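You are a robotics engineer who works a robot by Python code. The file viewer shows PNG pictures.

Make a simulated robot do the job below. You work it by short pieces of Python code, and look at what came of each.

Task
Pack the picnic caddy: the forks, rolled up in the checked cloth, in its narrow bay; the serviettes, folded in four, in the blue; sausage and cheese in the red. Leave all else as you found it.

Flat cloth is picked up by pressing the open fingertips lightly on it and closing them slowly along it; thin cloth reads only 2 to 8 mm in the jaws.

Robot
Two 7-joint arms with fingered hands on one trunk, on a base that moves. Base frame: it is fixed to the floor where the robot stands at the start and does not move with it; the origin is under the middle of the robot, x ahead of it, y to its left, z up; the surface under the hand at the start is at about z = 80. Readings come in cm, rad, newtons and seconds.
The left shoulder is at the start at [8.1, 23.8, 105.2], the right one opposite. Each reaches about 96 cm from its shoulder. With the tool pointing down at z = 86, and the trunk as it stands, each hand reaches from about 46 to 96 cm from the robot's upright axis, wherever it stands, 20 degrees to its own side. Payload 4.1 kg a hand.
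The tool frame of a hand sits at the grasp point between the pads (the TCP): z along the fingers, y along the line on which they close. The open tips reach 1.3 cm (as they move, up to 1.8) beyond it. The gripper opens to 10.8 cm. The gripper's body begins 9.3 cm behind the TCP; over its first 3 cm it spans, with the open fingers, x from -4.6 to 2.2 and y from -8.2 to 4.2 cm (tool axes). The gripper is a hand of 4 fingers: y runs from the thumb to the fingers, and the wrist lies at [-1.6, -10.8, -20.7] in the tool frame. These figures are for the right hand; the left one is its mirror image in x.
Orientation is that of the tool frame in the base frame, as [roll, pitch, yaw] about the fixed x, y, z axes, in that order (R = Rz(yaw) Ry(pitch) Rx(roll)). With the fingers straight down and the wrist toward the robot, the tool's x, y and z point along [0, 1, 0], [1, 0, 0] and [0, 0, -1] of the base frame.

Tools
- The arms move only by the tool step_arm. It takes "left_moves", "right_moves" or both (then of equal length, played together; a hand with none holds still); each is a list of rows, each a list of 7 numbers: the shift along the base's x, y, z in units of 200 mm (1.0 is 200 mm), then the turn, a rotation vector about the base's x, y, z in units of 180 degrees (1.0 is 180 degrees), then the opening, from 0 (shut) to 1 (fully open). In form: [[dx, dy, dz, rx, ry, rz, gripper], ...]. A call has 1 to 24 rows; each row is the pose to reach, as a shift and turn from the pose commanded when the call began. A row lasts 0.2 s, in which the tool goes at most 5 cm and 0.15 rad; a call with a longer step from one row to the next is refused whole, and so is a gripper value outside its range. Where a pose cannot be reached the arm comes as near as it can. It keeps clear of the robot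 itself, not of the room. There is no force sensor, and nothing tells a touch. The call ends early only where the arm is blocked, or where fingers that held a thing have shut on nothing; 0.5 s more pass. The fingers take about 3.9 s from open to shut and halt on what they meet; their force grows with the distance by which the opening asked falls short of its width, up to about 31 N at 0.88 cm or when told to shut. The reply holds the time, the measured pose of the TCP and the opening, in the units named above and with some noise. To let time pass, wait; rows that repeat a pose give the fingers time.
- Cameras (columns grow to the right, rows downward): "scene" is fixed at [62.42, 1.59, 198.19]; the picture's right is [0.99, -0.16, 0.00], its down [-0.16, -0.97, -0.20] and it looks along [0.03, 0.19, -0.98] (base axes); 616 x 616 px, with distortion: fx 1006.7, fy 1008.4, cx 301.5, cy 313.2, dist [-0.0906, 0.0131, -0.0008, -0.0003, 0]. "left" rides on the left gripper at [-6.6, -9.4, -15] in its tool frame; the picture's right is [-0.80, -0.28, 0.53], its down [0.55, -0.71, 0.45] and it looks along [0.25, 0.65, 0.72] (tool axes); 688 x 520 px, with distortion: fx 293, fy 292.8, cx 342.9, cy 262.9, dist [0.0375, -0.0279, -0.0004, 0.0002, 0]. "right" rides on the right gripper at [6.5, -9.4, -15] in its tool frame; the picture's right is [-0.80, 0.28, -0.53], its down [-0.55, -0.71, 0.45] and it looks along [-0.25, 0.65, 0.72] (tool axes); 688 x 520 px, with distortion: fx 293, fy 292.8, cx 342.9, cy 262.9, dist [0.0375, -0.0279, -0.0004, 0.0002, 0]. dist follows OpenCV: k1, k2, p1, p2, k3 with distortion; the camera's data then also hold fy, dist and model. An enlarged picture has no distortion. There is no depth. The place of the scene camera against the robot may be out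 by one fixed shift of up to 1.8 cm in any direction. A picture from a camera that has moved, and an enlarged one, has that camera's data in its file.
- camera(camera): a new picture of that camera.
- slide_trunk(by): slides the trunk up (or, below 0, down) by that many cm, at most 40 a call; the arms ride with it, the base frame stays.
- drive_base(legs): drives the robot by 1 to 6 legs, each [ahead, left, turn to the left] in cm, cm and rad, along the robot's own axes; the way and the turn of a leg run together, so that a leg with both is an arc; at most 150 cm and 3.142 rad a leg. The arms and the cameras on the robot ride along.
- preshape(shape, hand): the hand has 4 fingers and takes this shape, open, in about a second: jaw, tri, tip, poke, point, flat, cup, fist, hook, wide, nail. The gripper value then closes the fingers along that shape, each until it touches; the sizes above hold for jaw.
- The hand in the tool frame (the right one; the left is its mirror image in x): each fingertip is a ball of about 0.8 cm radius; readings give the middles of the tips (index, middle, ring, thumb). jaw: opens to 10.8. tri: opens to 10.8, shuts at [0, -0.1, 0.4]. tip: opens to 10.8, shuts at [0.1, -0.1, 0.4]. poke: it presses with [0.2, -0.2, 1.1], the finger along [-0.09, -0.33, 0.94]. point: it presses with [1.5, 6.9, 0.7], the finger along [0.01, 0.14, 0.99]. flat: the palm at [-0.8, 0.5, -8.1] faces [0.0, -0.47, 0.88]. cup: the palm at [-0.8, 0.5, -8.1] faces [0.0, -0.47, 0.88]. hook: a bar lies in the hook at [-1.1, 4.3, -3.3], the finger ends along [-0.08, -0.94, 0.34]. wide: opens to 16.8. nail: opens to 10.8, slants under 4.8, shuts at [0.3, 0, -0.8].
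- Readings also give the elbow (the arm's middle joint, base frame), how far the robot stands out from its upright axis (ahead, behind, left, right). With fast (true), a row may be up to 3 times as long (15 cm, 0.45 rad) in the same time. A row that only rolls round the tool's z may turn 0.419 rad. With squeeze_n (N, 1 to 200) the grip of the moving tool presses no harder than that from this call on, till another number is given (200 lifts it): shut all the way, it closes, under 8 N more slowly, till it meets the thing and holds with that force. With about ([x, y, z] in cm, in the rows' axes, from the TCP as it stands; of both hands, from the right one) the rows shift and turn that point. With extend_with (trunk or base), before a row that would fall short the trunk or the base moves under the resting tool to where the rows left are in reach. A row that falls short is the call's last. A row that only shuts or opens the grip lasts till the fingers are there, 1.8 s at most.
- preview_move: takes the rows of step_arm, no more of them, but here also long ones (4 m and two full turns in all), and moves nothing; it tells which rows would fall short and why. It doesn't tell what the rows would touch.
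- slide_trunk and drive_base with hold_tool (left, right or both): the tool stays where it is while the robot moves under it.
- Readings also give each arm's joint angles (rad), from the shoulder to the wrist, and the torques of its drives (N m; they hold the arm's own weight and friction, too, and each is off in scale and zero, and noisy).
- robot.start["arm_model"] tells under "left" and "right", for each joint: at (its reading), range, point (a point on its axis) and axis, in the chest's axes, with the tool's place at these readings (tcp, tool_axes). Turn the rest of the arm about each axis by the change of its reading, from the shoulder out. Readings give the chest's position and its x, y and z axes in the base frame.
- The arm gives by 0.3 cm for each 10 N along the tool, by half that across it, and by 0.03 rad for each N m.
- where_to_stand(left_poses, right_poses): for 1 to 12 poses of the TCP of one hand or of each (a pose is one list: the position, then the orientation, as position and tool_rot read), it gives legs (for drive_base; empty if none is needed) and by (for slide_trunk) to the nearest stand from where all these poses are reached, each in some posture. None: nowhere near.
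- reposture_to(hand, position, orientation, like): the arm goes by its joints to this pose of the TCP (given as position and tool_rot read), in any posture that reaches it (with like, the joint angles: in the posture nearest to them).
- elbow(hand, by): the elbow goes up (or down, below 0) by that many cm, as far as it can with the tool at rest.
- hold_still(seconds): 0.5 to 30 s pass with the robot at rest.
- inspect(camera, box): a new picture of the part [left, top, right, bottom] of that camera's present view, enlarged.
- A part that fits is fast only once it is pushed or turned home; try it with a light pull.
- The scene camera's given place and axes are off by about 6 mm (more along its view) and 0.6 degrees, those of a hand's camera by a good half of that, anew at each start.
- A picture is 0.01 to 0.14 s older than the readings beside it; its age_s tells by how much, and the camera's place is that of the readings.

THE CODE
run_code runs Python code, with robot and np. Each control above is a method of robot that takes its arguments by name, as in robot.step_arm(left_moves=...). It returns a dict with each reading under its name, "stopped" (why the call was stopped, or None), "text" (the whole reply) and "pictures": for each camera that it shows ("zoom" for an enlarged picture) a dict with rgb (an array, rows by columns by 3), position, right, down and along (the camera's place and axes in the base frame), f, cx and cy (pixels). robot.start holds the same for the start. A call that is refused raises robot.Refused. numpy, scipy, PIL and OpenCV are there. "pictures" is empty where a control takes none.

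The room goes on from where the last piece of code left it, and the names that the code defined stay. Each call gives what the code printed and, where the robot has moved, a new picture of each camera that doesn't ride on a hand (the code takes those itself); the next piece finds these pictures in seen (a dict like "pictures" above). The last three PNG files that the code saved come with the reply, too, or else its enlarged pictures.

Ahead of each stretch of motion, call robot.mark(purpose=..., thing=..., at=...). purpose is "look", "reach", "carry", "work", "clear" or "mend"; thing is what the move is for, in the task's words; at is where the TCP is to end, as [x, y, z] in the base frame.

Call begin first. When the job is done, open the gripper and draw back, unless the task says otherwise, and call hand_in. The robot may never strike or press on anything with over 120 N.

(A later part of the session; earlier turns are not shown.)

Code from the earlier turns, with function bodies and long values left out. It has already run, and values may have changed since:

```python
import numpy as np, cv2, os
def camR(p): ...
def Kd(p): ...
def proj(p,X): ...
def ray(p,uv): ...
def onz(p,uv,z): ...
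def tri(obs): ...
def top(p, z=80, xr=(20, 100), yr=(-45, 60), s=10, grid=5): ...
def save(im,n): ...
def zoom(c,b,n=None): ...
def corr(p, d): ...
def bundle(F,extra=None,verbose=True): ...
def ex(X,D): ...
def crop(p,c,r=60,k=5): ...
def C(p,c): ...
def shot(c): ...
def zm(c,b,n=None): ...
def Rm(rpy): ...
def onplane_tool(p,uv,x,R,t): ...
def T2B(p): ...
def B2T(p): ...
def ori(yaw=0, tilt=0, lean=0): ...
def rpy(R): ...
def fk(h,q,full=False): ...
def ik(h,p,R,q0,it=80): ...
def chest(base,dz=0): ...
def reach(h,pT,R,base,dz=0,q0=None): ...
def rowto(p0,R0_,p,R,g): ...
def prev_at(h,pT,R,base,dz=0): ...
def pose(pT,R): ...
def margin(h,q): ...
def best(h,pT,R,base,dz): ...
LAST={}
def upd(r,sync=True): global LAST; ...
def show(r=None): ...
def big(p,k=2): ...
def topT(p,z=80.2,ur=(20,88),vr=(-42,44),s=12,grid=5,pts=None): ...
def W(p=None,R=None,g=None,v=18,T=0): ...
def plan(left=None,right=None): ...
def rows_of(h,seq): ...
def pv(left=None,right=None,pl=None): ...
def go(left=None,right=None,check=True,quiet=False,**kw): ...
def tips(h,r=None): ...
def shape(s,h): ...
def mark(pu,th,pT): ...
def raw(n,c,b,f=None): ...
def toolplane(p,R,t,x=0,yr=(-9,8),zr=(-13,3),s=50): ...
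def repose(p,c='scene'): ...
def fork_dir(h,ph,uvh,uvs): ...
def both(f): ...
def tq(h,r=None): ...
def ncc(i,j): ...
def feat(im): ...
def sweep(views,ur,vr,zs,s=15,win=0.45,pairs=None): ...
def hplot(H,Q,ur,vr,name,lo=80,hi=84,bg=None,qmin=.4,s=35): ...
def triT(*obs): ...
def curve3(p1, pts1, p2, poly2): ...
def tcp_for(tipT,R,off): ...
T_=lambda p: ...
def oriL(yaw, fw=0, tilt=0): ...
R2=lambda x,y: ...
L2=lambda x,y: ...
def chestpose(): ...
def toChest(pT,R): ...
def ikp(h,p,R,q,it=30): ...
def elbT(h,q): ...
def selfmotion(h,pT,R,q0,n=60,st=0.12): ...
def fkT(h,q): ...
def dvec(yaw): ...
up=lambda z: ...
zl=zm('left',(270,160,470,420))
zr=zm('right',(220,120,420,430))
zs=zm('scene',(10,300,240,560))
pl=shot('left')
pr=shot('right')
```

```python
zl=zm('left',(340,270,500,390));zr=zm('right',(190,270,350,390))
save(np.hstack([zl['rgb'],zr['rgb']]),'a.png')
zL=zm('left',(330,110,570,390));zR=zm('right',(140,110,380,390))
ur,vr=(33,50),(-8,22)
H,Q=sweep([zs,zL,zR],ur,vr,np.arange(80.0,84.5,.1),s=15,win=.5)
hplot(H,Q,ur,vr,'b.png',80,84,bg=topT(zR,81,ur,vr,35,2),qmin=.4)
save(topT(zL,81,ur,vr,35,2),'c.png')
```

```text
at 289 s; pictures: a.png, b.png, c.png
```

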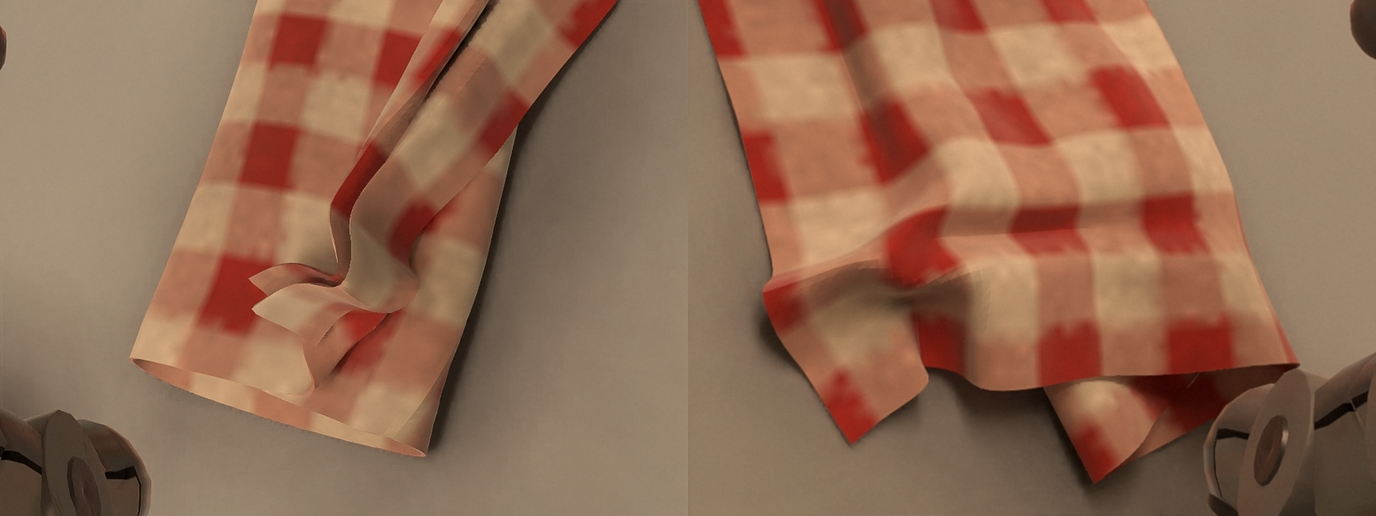

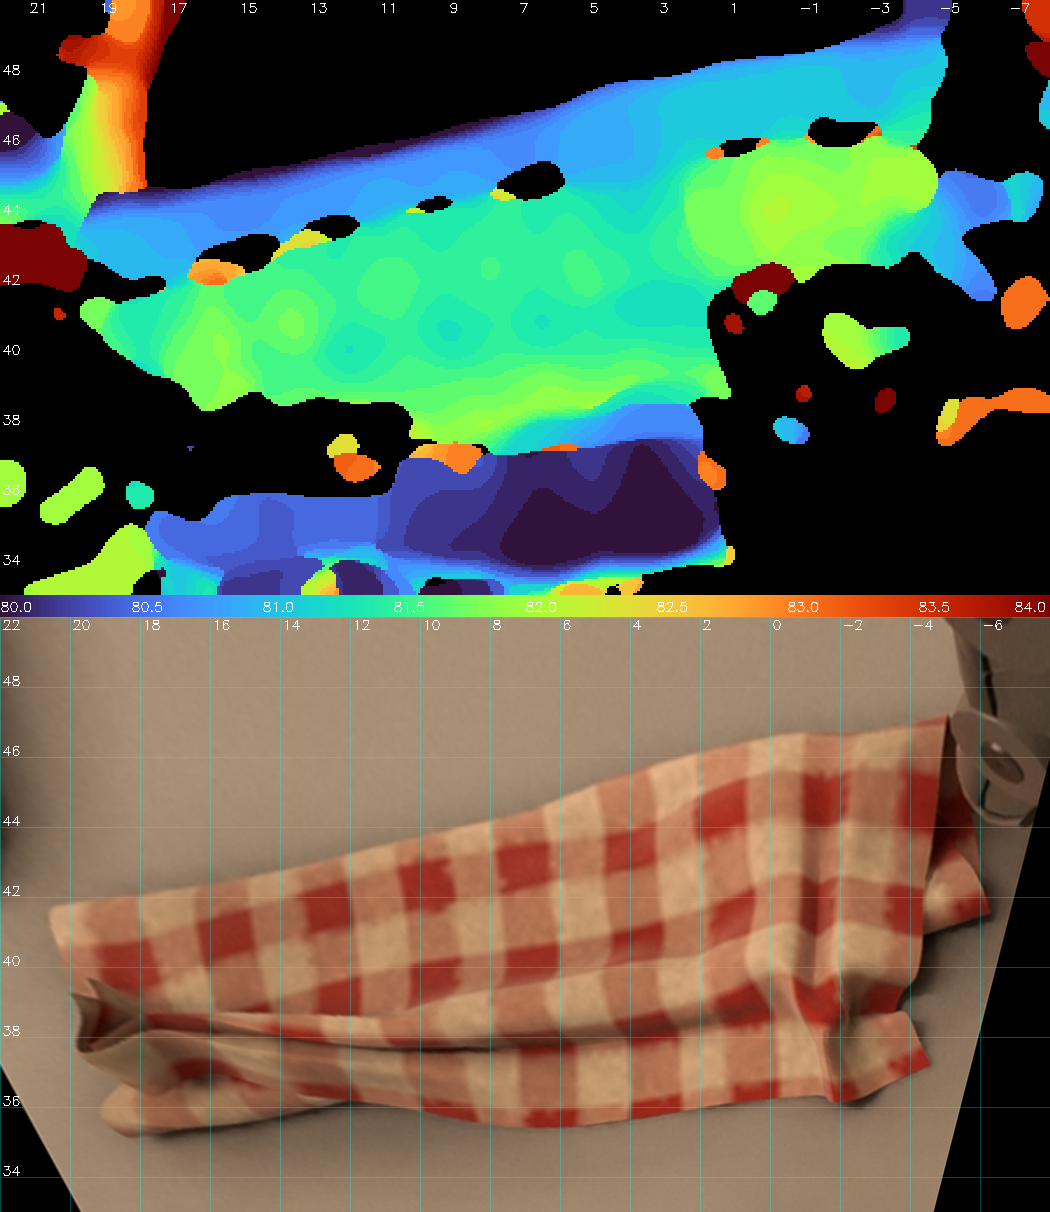

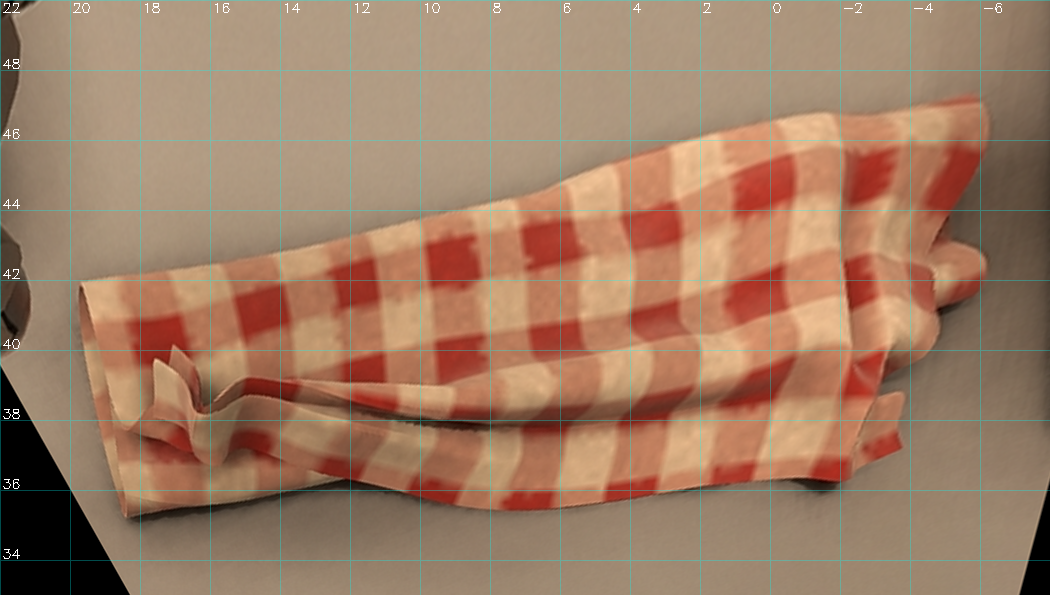

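```python
print(LAST['left_fingertips'],LAST['right_fingertips'])
PL=np.array([38.75,17.75,81.3]);PR=np.array([43.55,-2.85,81.3])
def bar(c,ang,half):
    d=dvec(ang);return np.array(c)+d*half,np.array(c)-d*half
c0=(PL+PR)/2;a0=np.degrees(np.arctan2(*(PL-PR)[[1,0]]));half=np.linalg.norm(PL-PR)/2;print(c0,a0,half)
L=[W(PL+up(3),ori(10),4.8),W(PL)];R=[W(PR+up(3),ori(10),5),W(PR)]
for c,a,yl,yr in (((42,7,92),a0,10,12),((50,-3,93),140,15,35),((56,-14,92),180,15,40),((56,-14,83.5),180,10,25)):
    l,r=bar(c,a,half);L.append(W(l,ori(yl)));R.append(W(r,ori(yr)))
print(pv(left=L,right=R))
for h,WW in (('left',L),('right',R)):
    q=np.array(LAST[h+'_joint angles'])
    for w in WW:
        if w['R'] is not None: Rw=w['R']
        p,Rc=toChest(w['p'],Rw);q,ep,er=ik(h,p,Rc,q);print(h,np.round(w['p'],1),q.round(2),round(ep,2),elbT(h,q).round(0))
```

```text
[[-0.04, 3.7, 0.42], [0.87, -0.44, -5.15], [2.65, -0.71, -6.01], [0.41, -3.67, 0.24]] [[-0.03, 3.72, 0.42], [-0.93, -0.4, -5.11], [-2.69, -0.72, -6.03], [-0.48, -3.74, 0.26]]
[41.15  7.45 81.3 ] 103.11643612539146 10.575916035975323
(True, 25, 'every row is in reach\nleft fingertips at the last pose, as now bent (base frame): [[50.7, -4.9, 83.1], [46.5, -5.5, 88.6], [45.6, -3.9, 89.5], [43.5, -7.1, 83.2]]\nright fingertips at the last pose, as now bent (base frame): [[71.0, -0.5, 83.1], [68.2, -3.5, 88.6], [69.0, -5.2, 89.5], [65.2, -5.0, 83.2]]')
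left [38.8 17.8 84.3] [ 0.83  0.89 -1.44  2.38  0.27 -1.67  1.84] 0.0 [ 23.  51. 106.]
left [38.8 17.8 81.3] [ 0.79  0.87 -1.48  2.32  0.21 -1.62  1.84] 0.0 [ 23.  51. 104.]
left [39.6 17.3 92. ] [ 1.18  0.98 -1.57  2.49  0.53 -1.64  2.01] 0.3 [ 28.  51. 117.]
left [41.9  3.8 93. ] [ 1.55  0.6  -1.73  2.28  0.84 -1.63  2.36] 0.0 [ 36.  35. 124.]
left [ 45.4 -14.   92. ] [ 1.68  0.15 -1.7   1.75  1.03 -1.53  2.3 ] 0.0 [ 36.  17. 124.]
left [ 45.4 -14.   83.5] [ 1.42  0.11 -1.71  1.65  0.76 -1.53  2.17] 0.0 [ 36.  18. 114.]
right [43.6 -2.8 84.3] [ 0.71  0.64 -1.17  2.18  0.28 -1.56  1.31] 0.0 [ 24. -38.  98.]
right [43.6 -2.8 81.3] [ 0.74  0.67 -1.28  2.13  0.25 -1.46  1.39] 0.0 [ 25. -39.  99.]
right [44.4 -3.3 92. ] [ 1.07  0.82 -1.35  2.31  0.53 -1.48  1.53] 0.0 [ 30. -41. 112.]
right [58.1 -9.8 93. ] [ 1.17  0.97 -1.32  1.9   0.96 -0.87  0.76] 0.0 [ 29. -44. 117.]
right [ 66.6 -14.   92. ] [ 1.23  0.89 -1.31  1.53  1.31 -0.76  0.27] 0.0 [ 31. -41. 118.]
right [ 66.6 -14.   83.5] [ 1.07  0.8  -1.31  1.48  0.9  -0.76  0.7 ] 0.0 [ 31. -40. 111.]
at 289 s; pictures: scene
```

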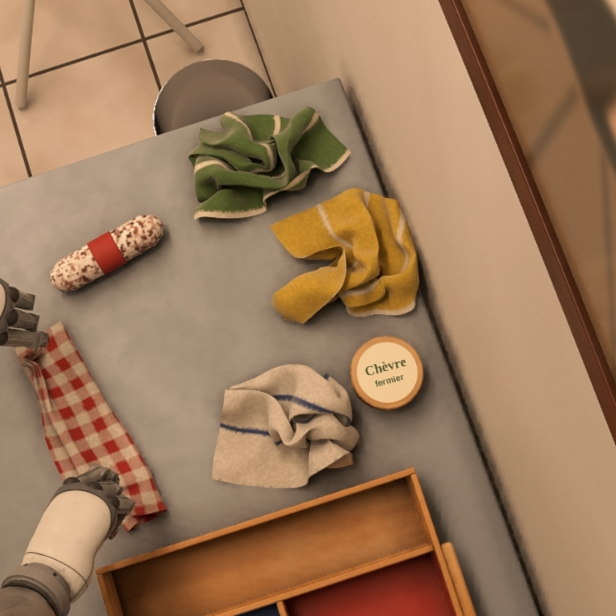

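```python
PL=np.array([38.75,17.75,81.12]);PR=np.array([43.55,-2.85,81.15])
mark('reach','forks rolled in the checked cloth',PL)
go(left=[W(PL+up(4.5),ori(10,1),5.0),W(PL+up(1.2),None,4.9,v=8),W(PL,v=3)],right=[W(PR+up(4.5),ori(10,1),5.2),W(PR+up(1.2),None,5.2,v=8),W(PR,v=3)])
print(tips('left').round(2)[[0,3]],tips('right').round(2)[[0,3]])
zl=zm('left',(280,230,450,400));zr=zm('right',(238,230,408,400))
save(np.hstack([zl['rgb'],zr['rgb']]),'a.png')
```

```text
left N 13 t 292.3 T [38.71 17.73 81.22] err [-0.04 -0.02  0.1 ] rerr [-0.3 -0.1 -0.1] gap 4.92 q [ 0.69  0.83 -1.38  2.32  0.14 -1.66  1.75]
right N 13 t 292.3 T [43.51 -2.84 81.32] err [-0.04  0.01  0.17] rerr [-0.1  0.1  0.1] gap 5.42 q [ 0.55  0.55 -1.06  2.12  0.14 -1.54  1.15]
[[41.93 18.2  80.73]
 [35.37 17.41 80.86]] [[46.91 -2.25 80.92]
 [40.12 -3.75 81.04]]
at 292 s; pictures: scene, a.png
```

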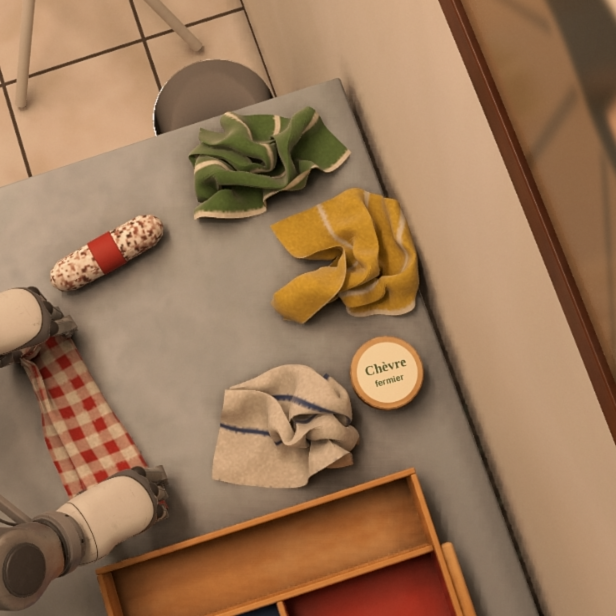

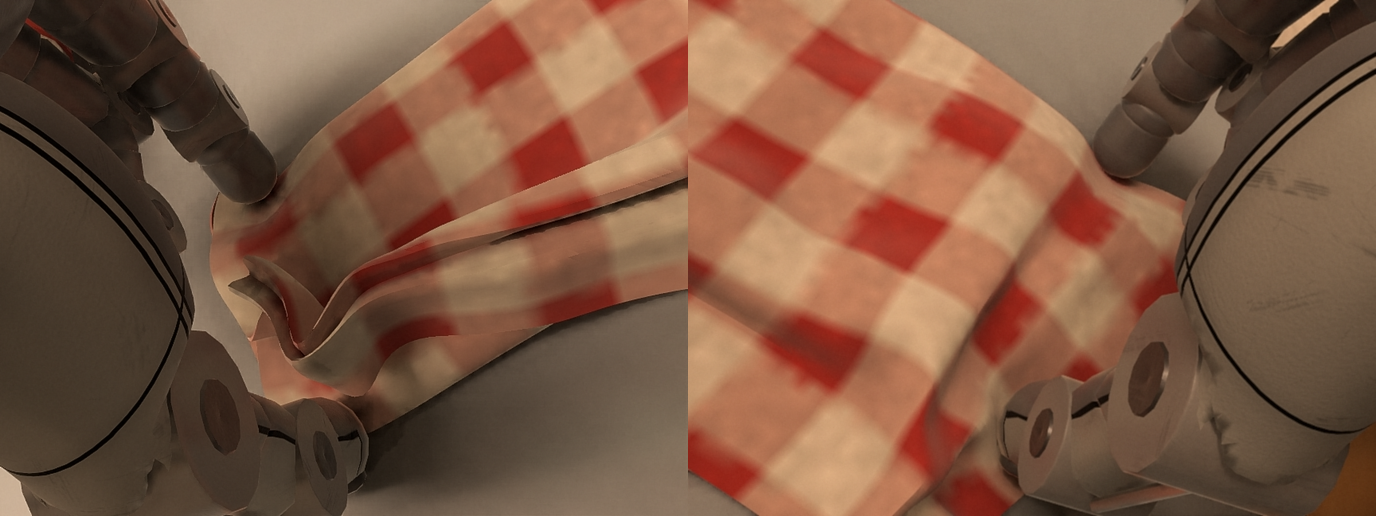

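```python
go(left=[W(PL,None,0.4,T=2.8),W(None,None,0,T=.6)],right=[W(PR,None,0.4,T=2.8),W(None,None,0,T=.6)])
print(tips('left').round(2)[[0,3]],tips('right').round(2)[[0,3]])
print(LAST['left_joint torques'],LAST['right_joint torques'])
zl=zm('left',(280,150,530,400));zr=zm('right',(158,150,408,400))
save(np.hstack([zl['rgb'],zr['rgb']]),'a.png')
zs=zm('scene',(10,300,240,560)); save(topT(zs,81.5,(32,52),(-9,22),34,2),'c.png')
```

```text
left N 18 t 299.6 T [38.72 17.74 81.19] err [-0.03 -0.01  0.07] rerr [-0.3 -0.2 -0.1] gap 0.57 q [ 0.69  0.83 -1.38  2.32  0.14 -1.66  1.75]
right N 18 t 299.6 T [43.54 -2.8  81.28] err [-0.01  0.05  0.13] rerr [-0.1 -0.   0.1] gap 0.7 q [ 0.55  0.55 -1.06  2.12  0.14 -1.54  1.15]
[[39.48 17.69 80.86]
 [37.94 17.53 80.96]] [[44.32 -2.39 80.98]
 [42.82 -2.75 81.09]]
[13.88, 5.89, 6.81, 4.7, -1.16, -0.1, 0.02] [19.69, 6.63, 10.98, 1.98, -1.1, 0.36, -0.11]
at 300 s; pictures: scene, a.png, c.png
```

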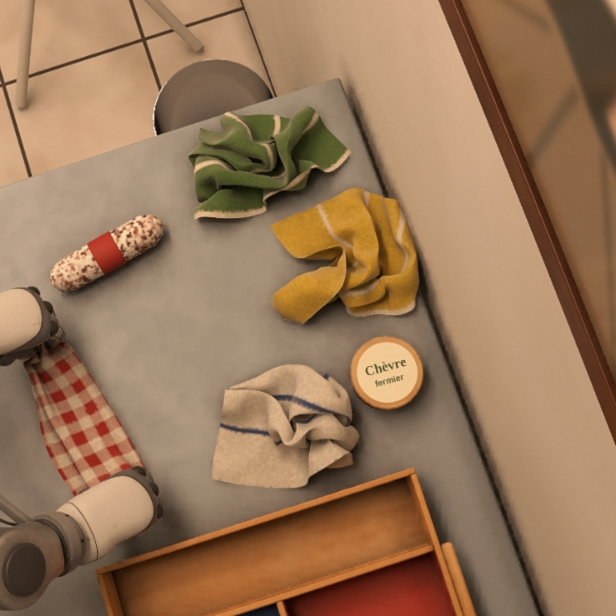

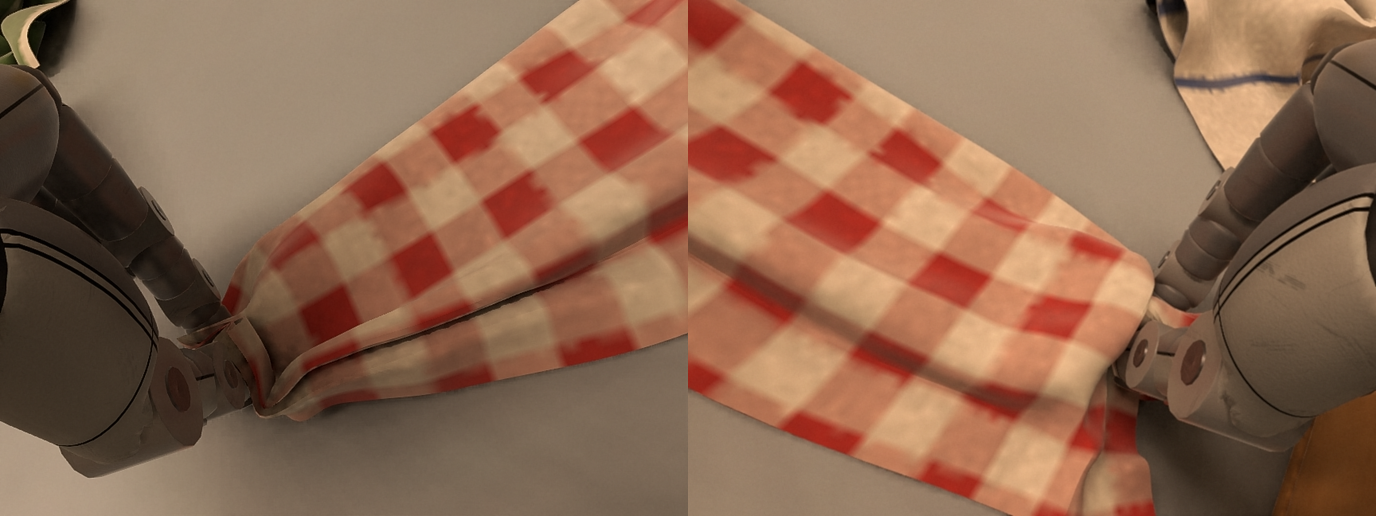

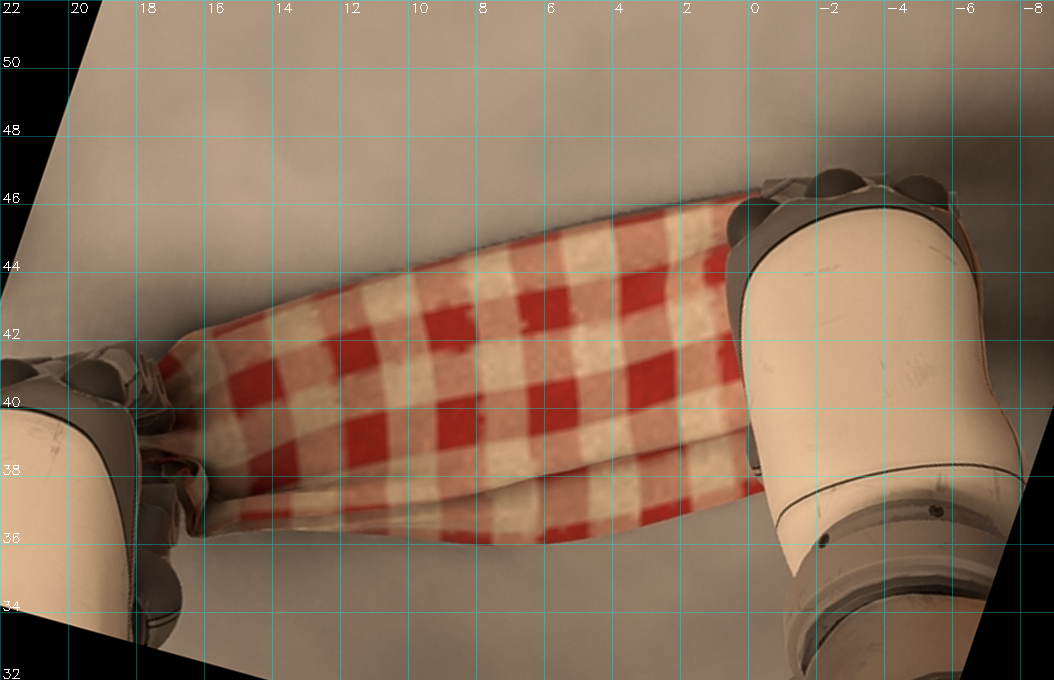

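```python
mark('carry','forks rolled in the checked cloth',PL+up(3))
go(left=[W(PL+up(3),v=3)],right=[W(PR+up(3),v=3)])
zl=zm('left',(250,150,530,420));zr=zm('right',(158,150,438,420))
save(big(zl),'a.png');save(big(zr),'b.png')
zs=zm('scene',(10,300,240,560)); save(topT(zs,82.5,(32,52),(-9,22),34,2),'c.png')
```

```text
left N 6 t 302.2 T [38.76 17.72 84.13] err [ 0.01 -0.03  0.01] rerr [-0.3 -0.2 -0.1] gap 0.44 q [ 0.73  0.85 -1.35  2.38  0.2  -1.72  1.75]
right N 6 t 302.2 T [43.53 -2.84 84.17] err [-0.02  0.01  0.02] rerr [-0.1 -0.   0.1] gap 0.67 q [ 0.58  0.55 -1.03  2.18  0.18 -1.61  1.15]
at 304 s; pictures: scene, a.png, b.png, c.png
```

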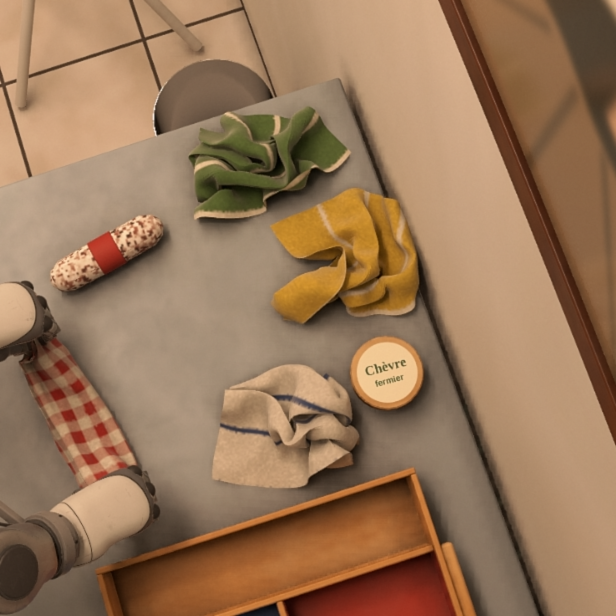

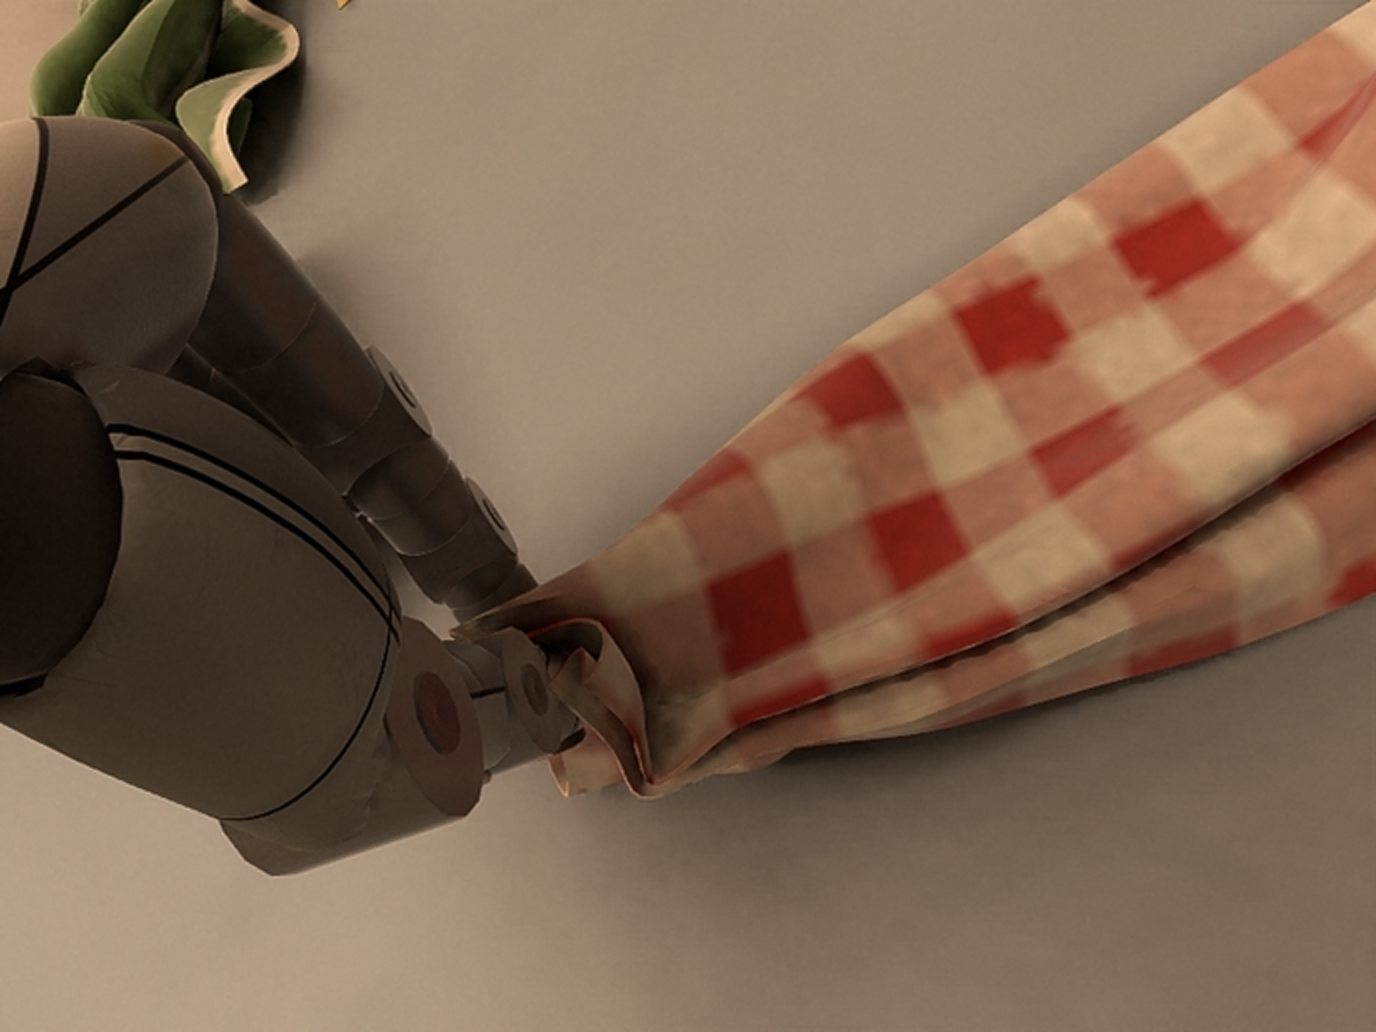

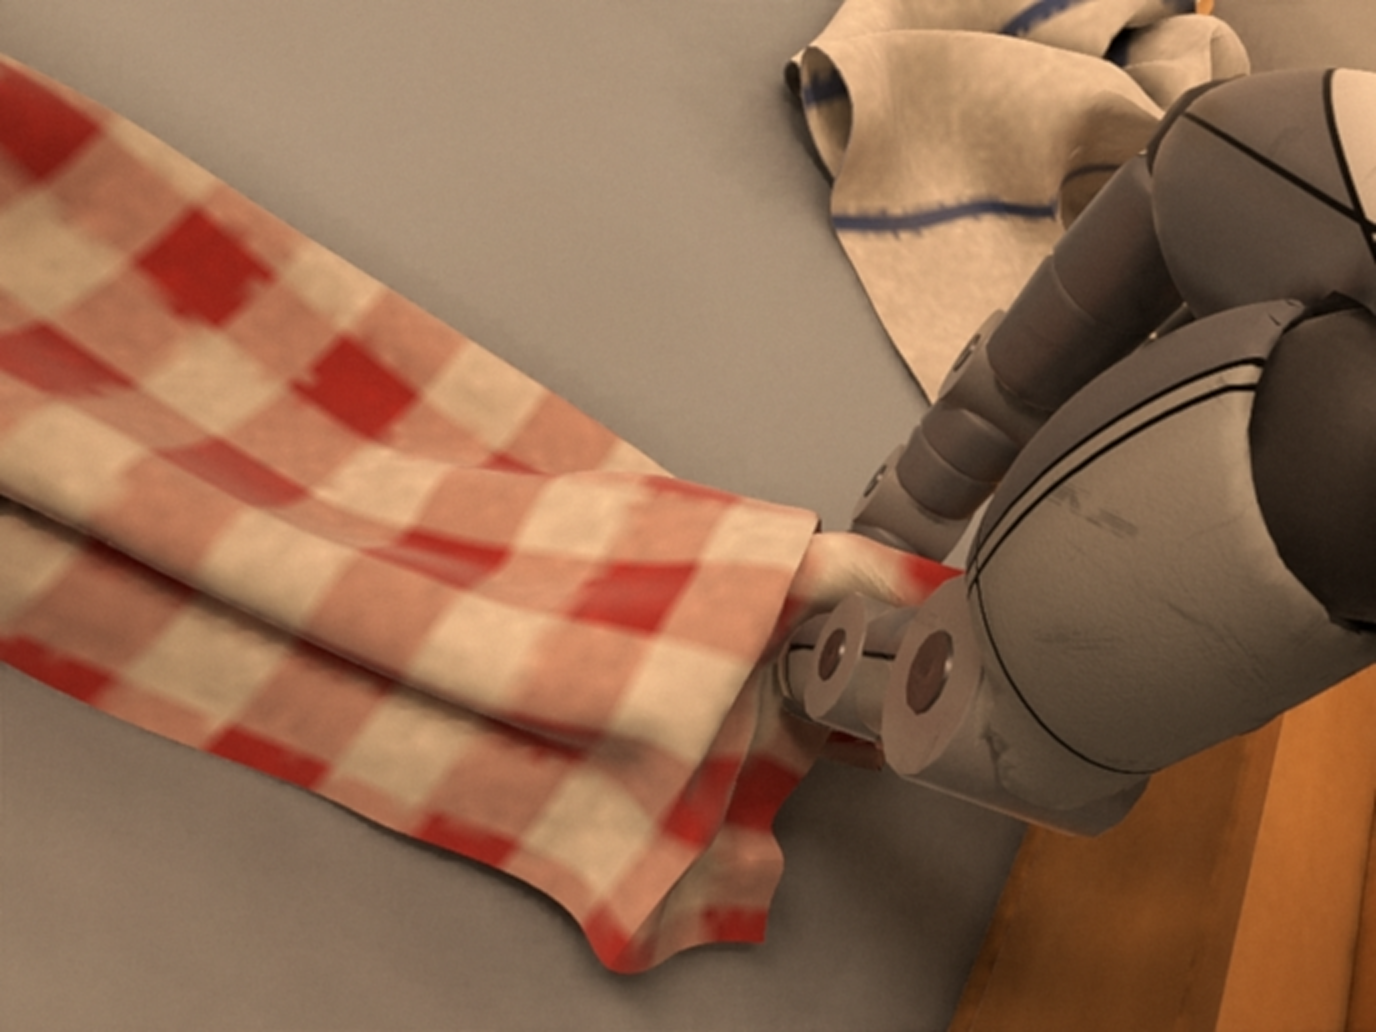

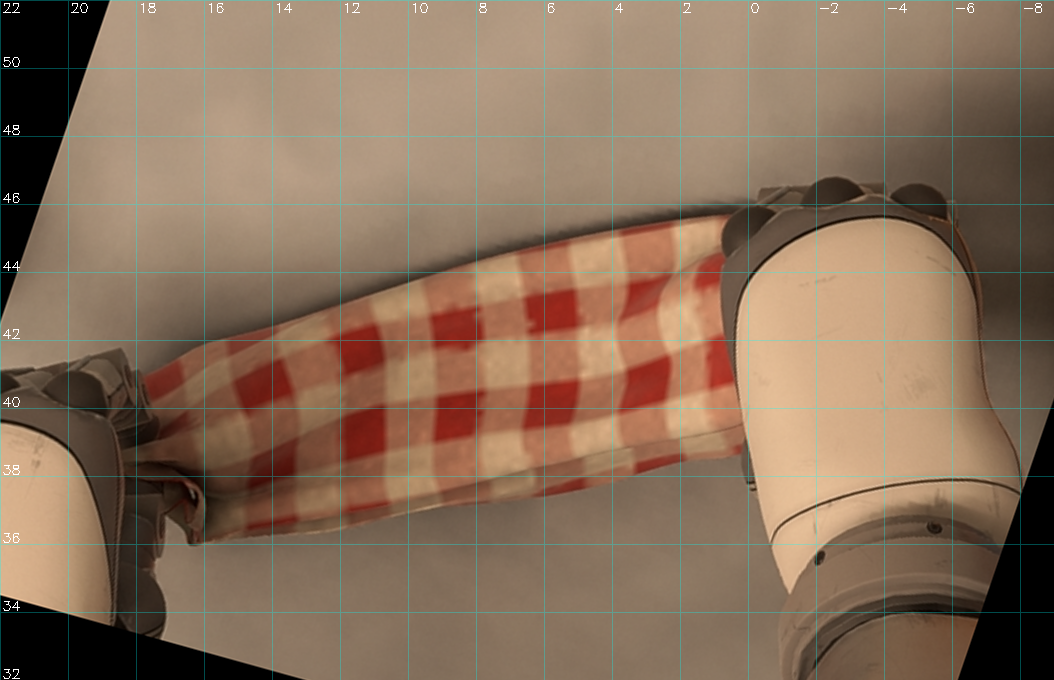

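```python
zl0,zr0=zl,zr
go(left=[W(PL+up(6),v=3)],right=[W(PR+up(6),v=3)])
zl=zm('left',(250,150,530,420));zr=zm('right',(158,150,438,420))
pl=shot('left');pr=shot('right')
save(np.vstack([np.hstack([zl['rgb'],zr['rgb']]),np.hstack([pl['rgb'],pr['rgb']])]),'a.png')
zs=zm('scene',(10,300,240,560)); save(topT(zs,85,(32,52),(-9,22),34,2),'c.png')
```

```text
left N 6 t 308.3 T [38.85 17.75 87.1 ] err [ 0.1  -0.   -0.02] rerr [-0.3 -0.2 -0.1] gap 0.44 q [ 0.76  0.86 -1.3   2.44  0.27 -1.77  1.74]
right N 6 t 308.3 T [43.6  -2.86 87.09] err [ 0.05 -0.01 -0.06] rerr [-0.1 -0.   0.1] gap 0.67 q [ 0.62  0.55 -1.    2.23  0.24 -1.68  1.15]
at 310 s; pictures: scene, a.png, c.png
```

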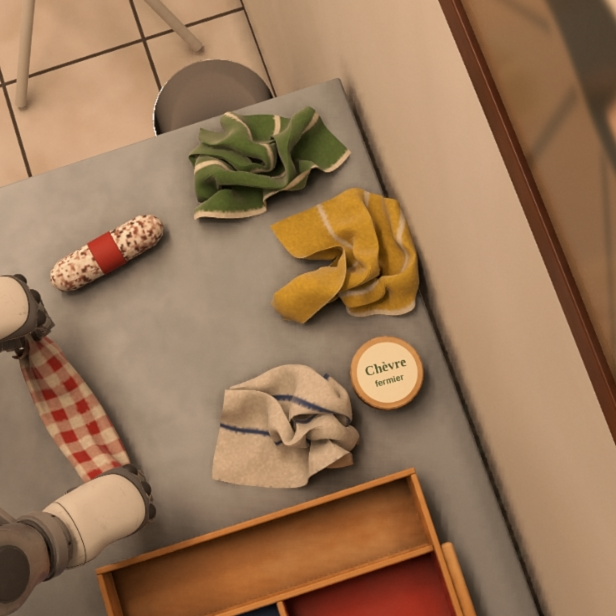

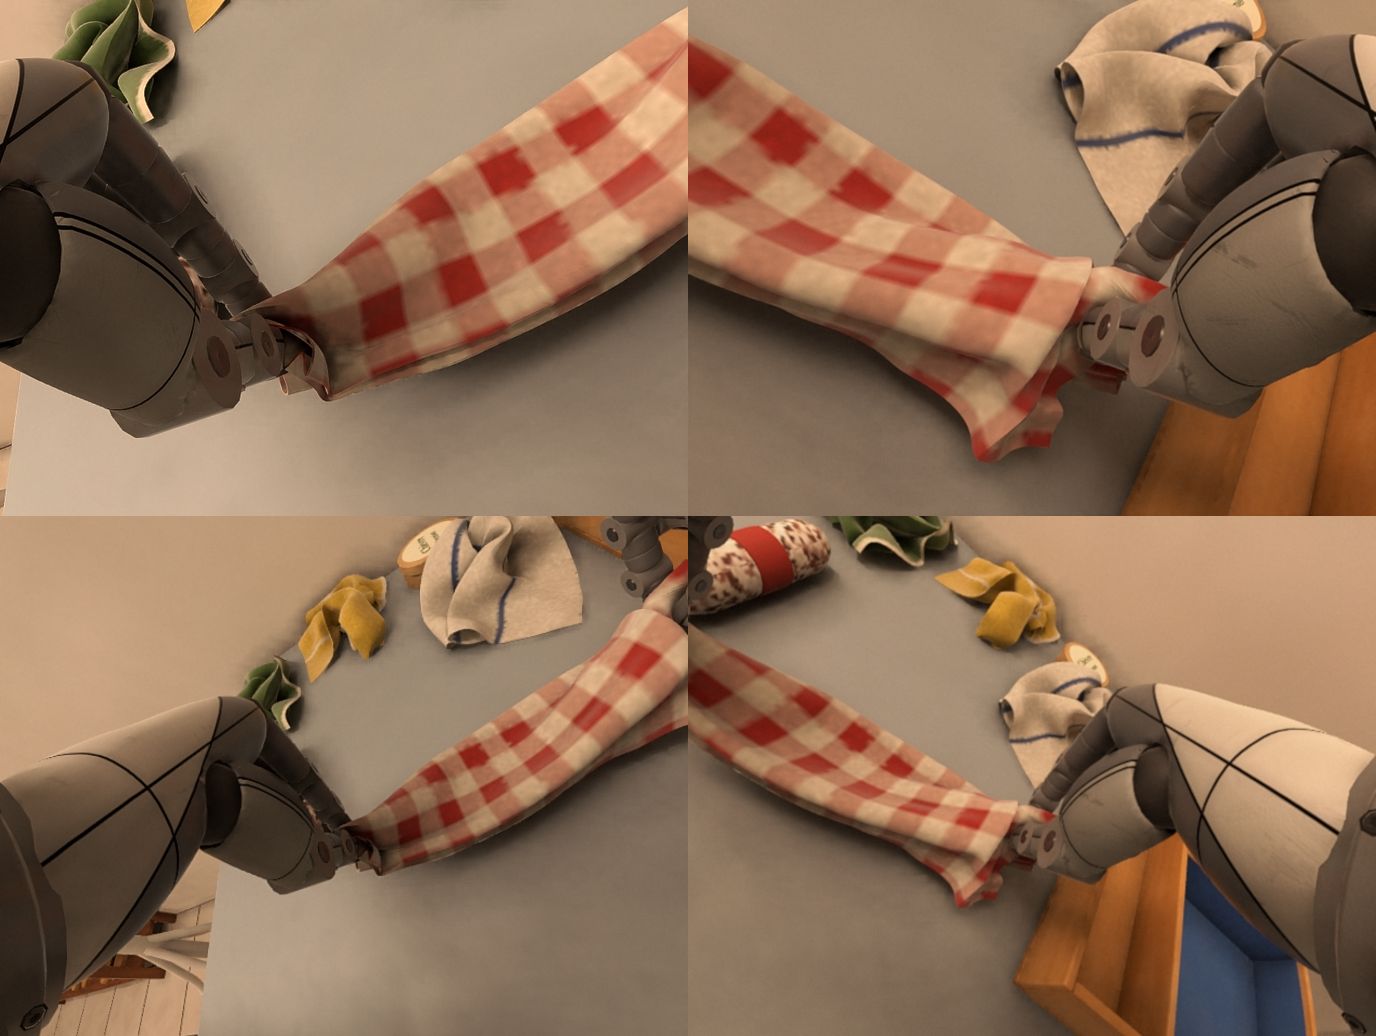

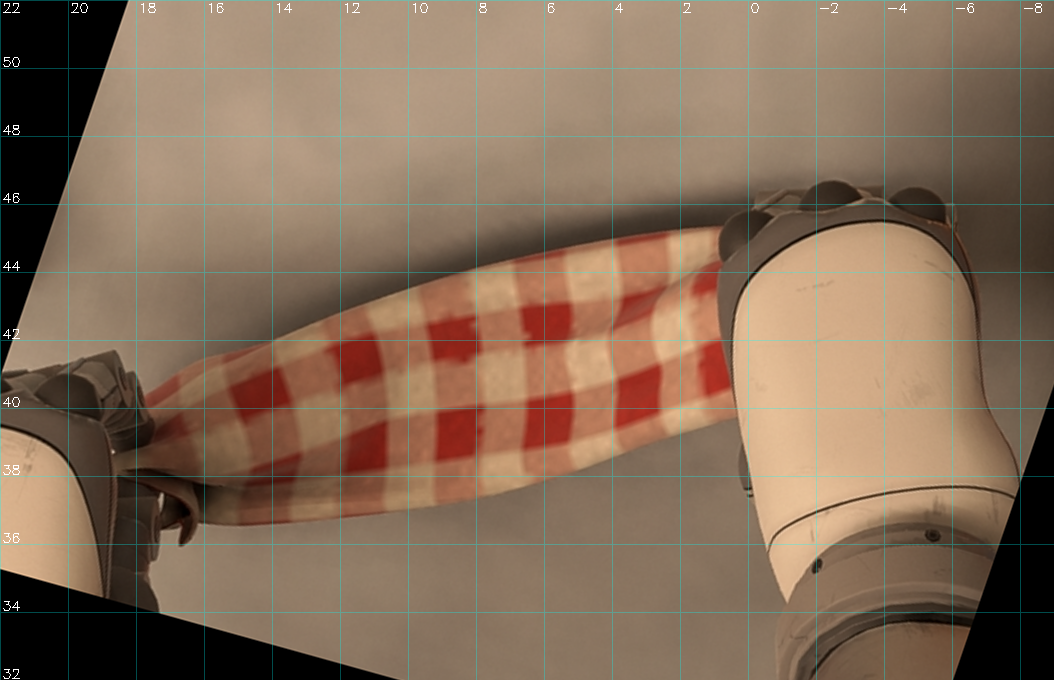

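```python
mark('carry','forks rolled in the checked cloth',(45.6,-13.5,84))
L=[];R=[]
for c,a,hf,yl,yr in (((42.3,6.5,91),108,10.57,10,13),((46,2,93.5),124,10.5,13,22),((51,-5,94),147,10.4,17,33),((54.8,-11,93.8),169,10.3,18,36),((56,-13.4,92.5),178.8,10.25,15,32)):
    l,r=bar(c,a,hf);L.append(W(l,ori(yl,1),v=11));R.append(W(r,ori(yr,1),v=11))
go(left=L,right=R)
pl=shot('left');pr=shot('right');ps=shot('scene')
save(np.hstack([pl['rgb'],pr['rgb']]),'a.png')
save(np.hstack([topT(ps,86.35,(34,78),(-24,-2),20,2),topT(ps,90,(34,78),(-24,-2),20,2)]),'b.png')
```

```text
left N 18 t 314.8 T [ 45.83 -13.21  92.51] err [ 0.08 -0.02  0.01] rerr [ 0.2 -0.1 -0.2] gap 0.44 q [ 1.56  0.17 -1.59  1.78  0.91 -1.67  2.23]
right N 18 t 314.8 T [ 66.28 -13.64  92.5 ] err [ 0.03 -0.02  0.  ] rerr [ 0.2 -0.  -0.1] gap 0.67 q [ 0.91  0.7  -0.75  1.59  0.92 -1.16  0.32]
at 315 s; pictures: scene, a.png, b.png
```

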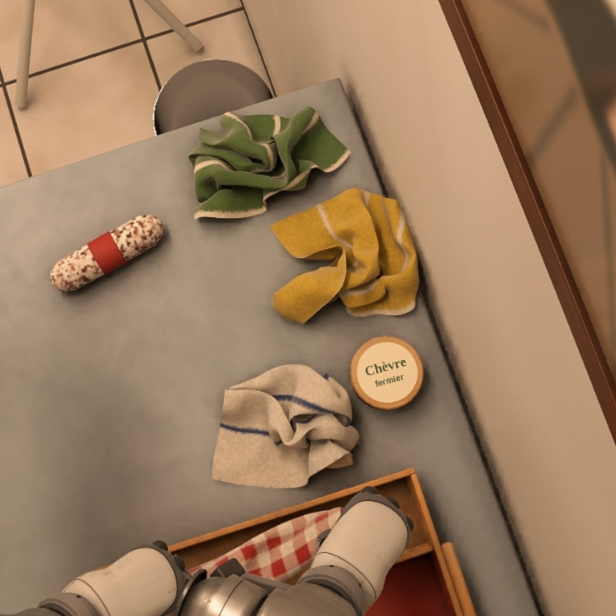

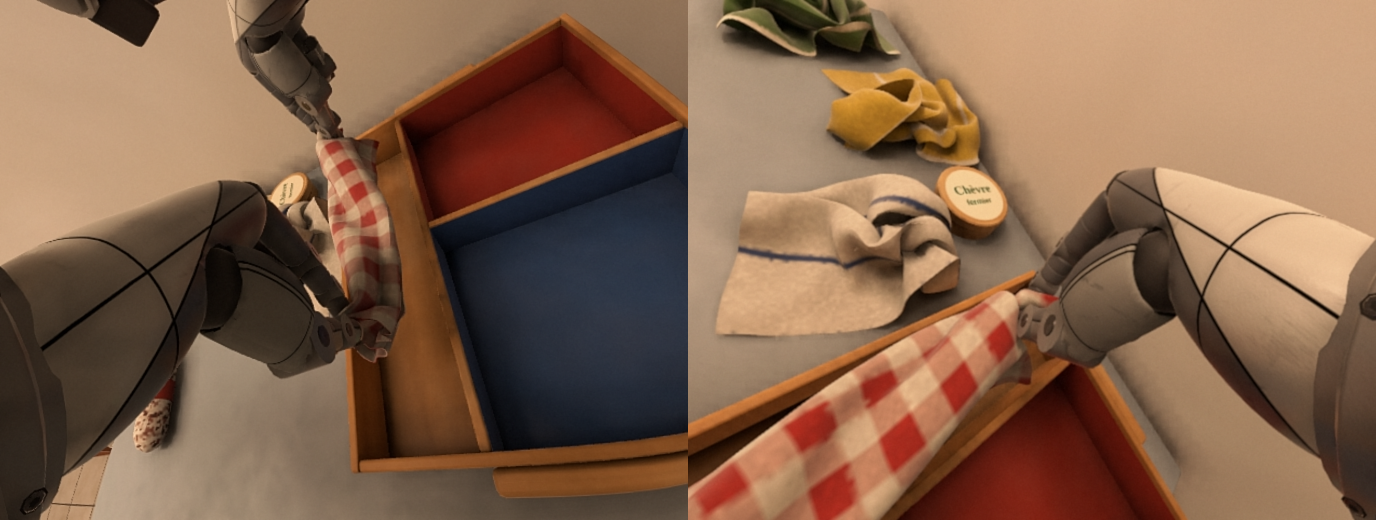

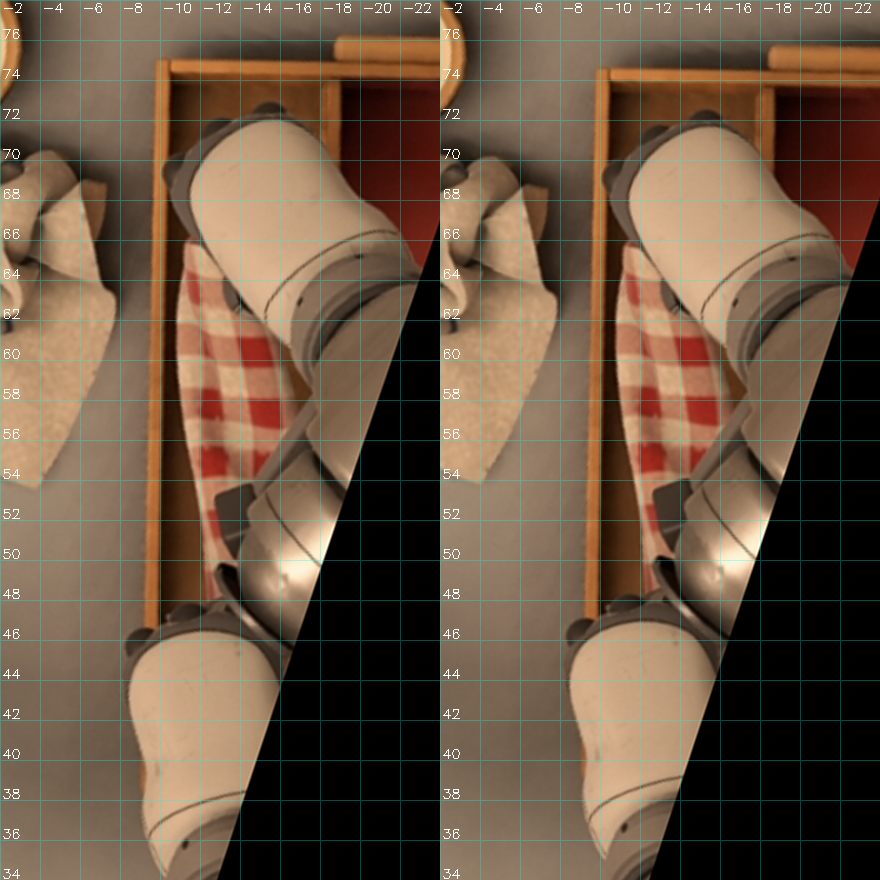

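```python
zl=zm('left',(290,110,450,380),'a.png')
save(np.hstack([topT(pl,86.35,(36,76),(-24,-4),22,2),topT(pl,89.5,(36,76),(-24,-4),22,2),topT(pl,88,(36,76),(-24,-4),22,2)]),'b.png')
for q in ((402,285),(400,320),(392,220),(377,190),(378,143),(385,355)):
    print(q,[B2T(onz(pl,q,z)).round(1).tolist() for z in (87,88.5,90,91.5)])
print(tips('left').round(1),tips('right').round(1))
```

```text
(402, 285) [[50.4, -15.7, 87.0], [49.5, -16.2, 88.5], [48.6, -16.6, 90.0], [47.7, -17.1, 91.5]]
(400, 320) [[47.5, -15.0, 87.0], [46.8, -15.5, 88.5], [46.1, -16.0, 90.0], [45.5, -16.5, 91.5]]
(392, 220) [[57.5, -16.0, 87.0], [56.0, -16.5, 88.5], [54.6, -16.9, 90.0], [53.2, -17.4, 91.5]]
(377, 190) [[62.3, -15.1, 87.0], [60.6, -15.6, 88.5], [58.8, -16.1, 90.0], [57.0, -16.6, 91.5]]
(378, 143) [[69.8, -16.3, 87.0], [67.5, -16.7, 88.5], [65.1, -17.1, 90.0], [62.8, -17.6, 91.5]]
(385, 355) [[45.2, -13.3, 87.0], [44.7, -14.0, 88.5], [44.2, -14.6, 90.0], [43.7, -15.3, 91.5]]
[[ 46.7 -13.2  92.2]
 [ 45.2 -12.4  98.8]
 [ 44.5 -10.8  99.6]
 [ 45.3 -13.4  92.3]] [[ 66.9 -13.   92.2]
 [ 66.4 -14.6  98.9]
 [ 67.3 -16.2  99.5]
 [ 65.6 -13.9  92.3]]
at 318 s; pictures: a.png, b.png
```

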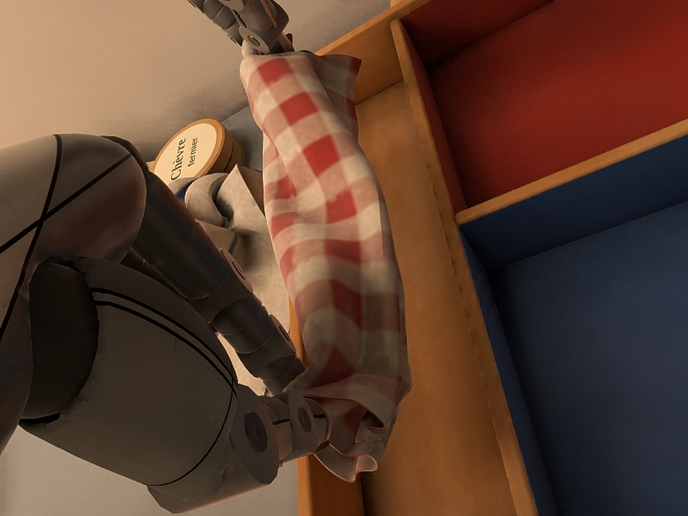

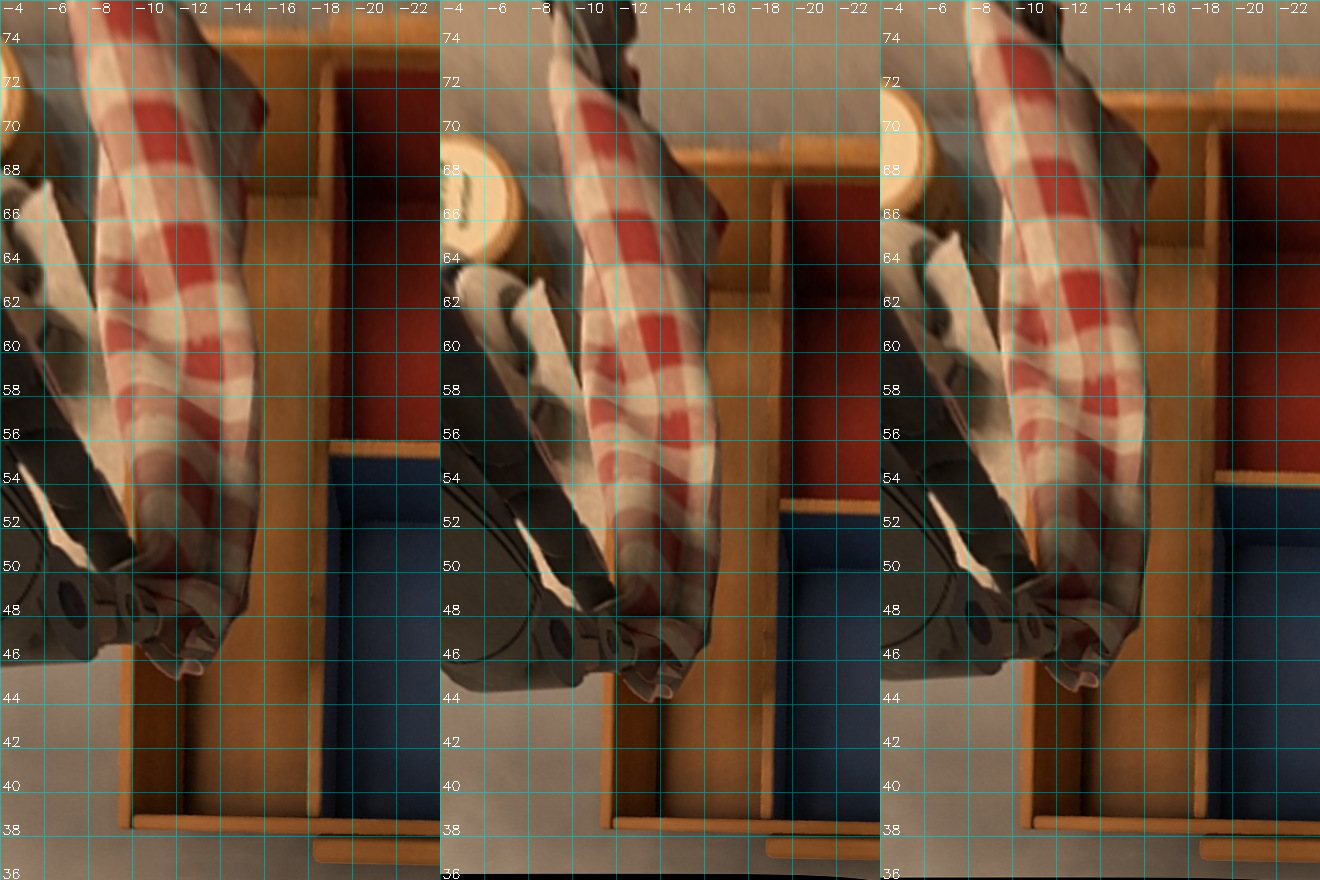

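```python
go(left=[W((45.8,-13.1,89),v=6),W((45.8,-13.0,86.5),v=5),W((45.8,-13.8,84.8),v=3),W((45.85,-14.0,83.6),ori(10,1),v=3)],
   right=[W((66.25,-14.0,89),v=6),W((66.25,-13.9,86.5),v=5),W((66.25,-14.7,84.8),v=3),W((66.2,-14.9,83.6),ori(28,1),v=3)])
pl=shot('left');pr=shot('right')
zl=zm('left',(280,100,480,400));zr=zm('right',(0,230,400,520))
save(big(zl),'a.png');save(big(zr),'b.png')
```

```text
left N 12 t 323.2 T [ 45.84 -14.05  83.55] err [-0.01 -0.05 -0.05] rerr [ 0.1 -0.2  0.1] gap 0.44 q [ 1.45  0.11 -1.74  1.67  0.76 -1.53  2.2 ]
right N 12 t 323.2 T [ 66.25 -14.91  83.59] err [ 0.05 -0.01 -0.01] rerr [-0.2 -0.1 -0.1] gap 0.67 q [ 0.8   0.64 -0.78  1.5   0.78 -1.03  0.34]
at 324 s; pictures: scene, a.png, b.png
```

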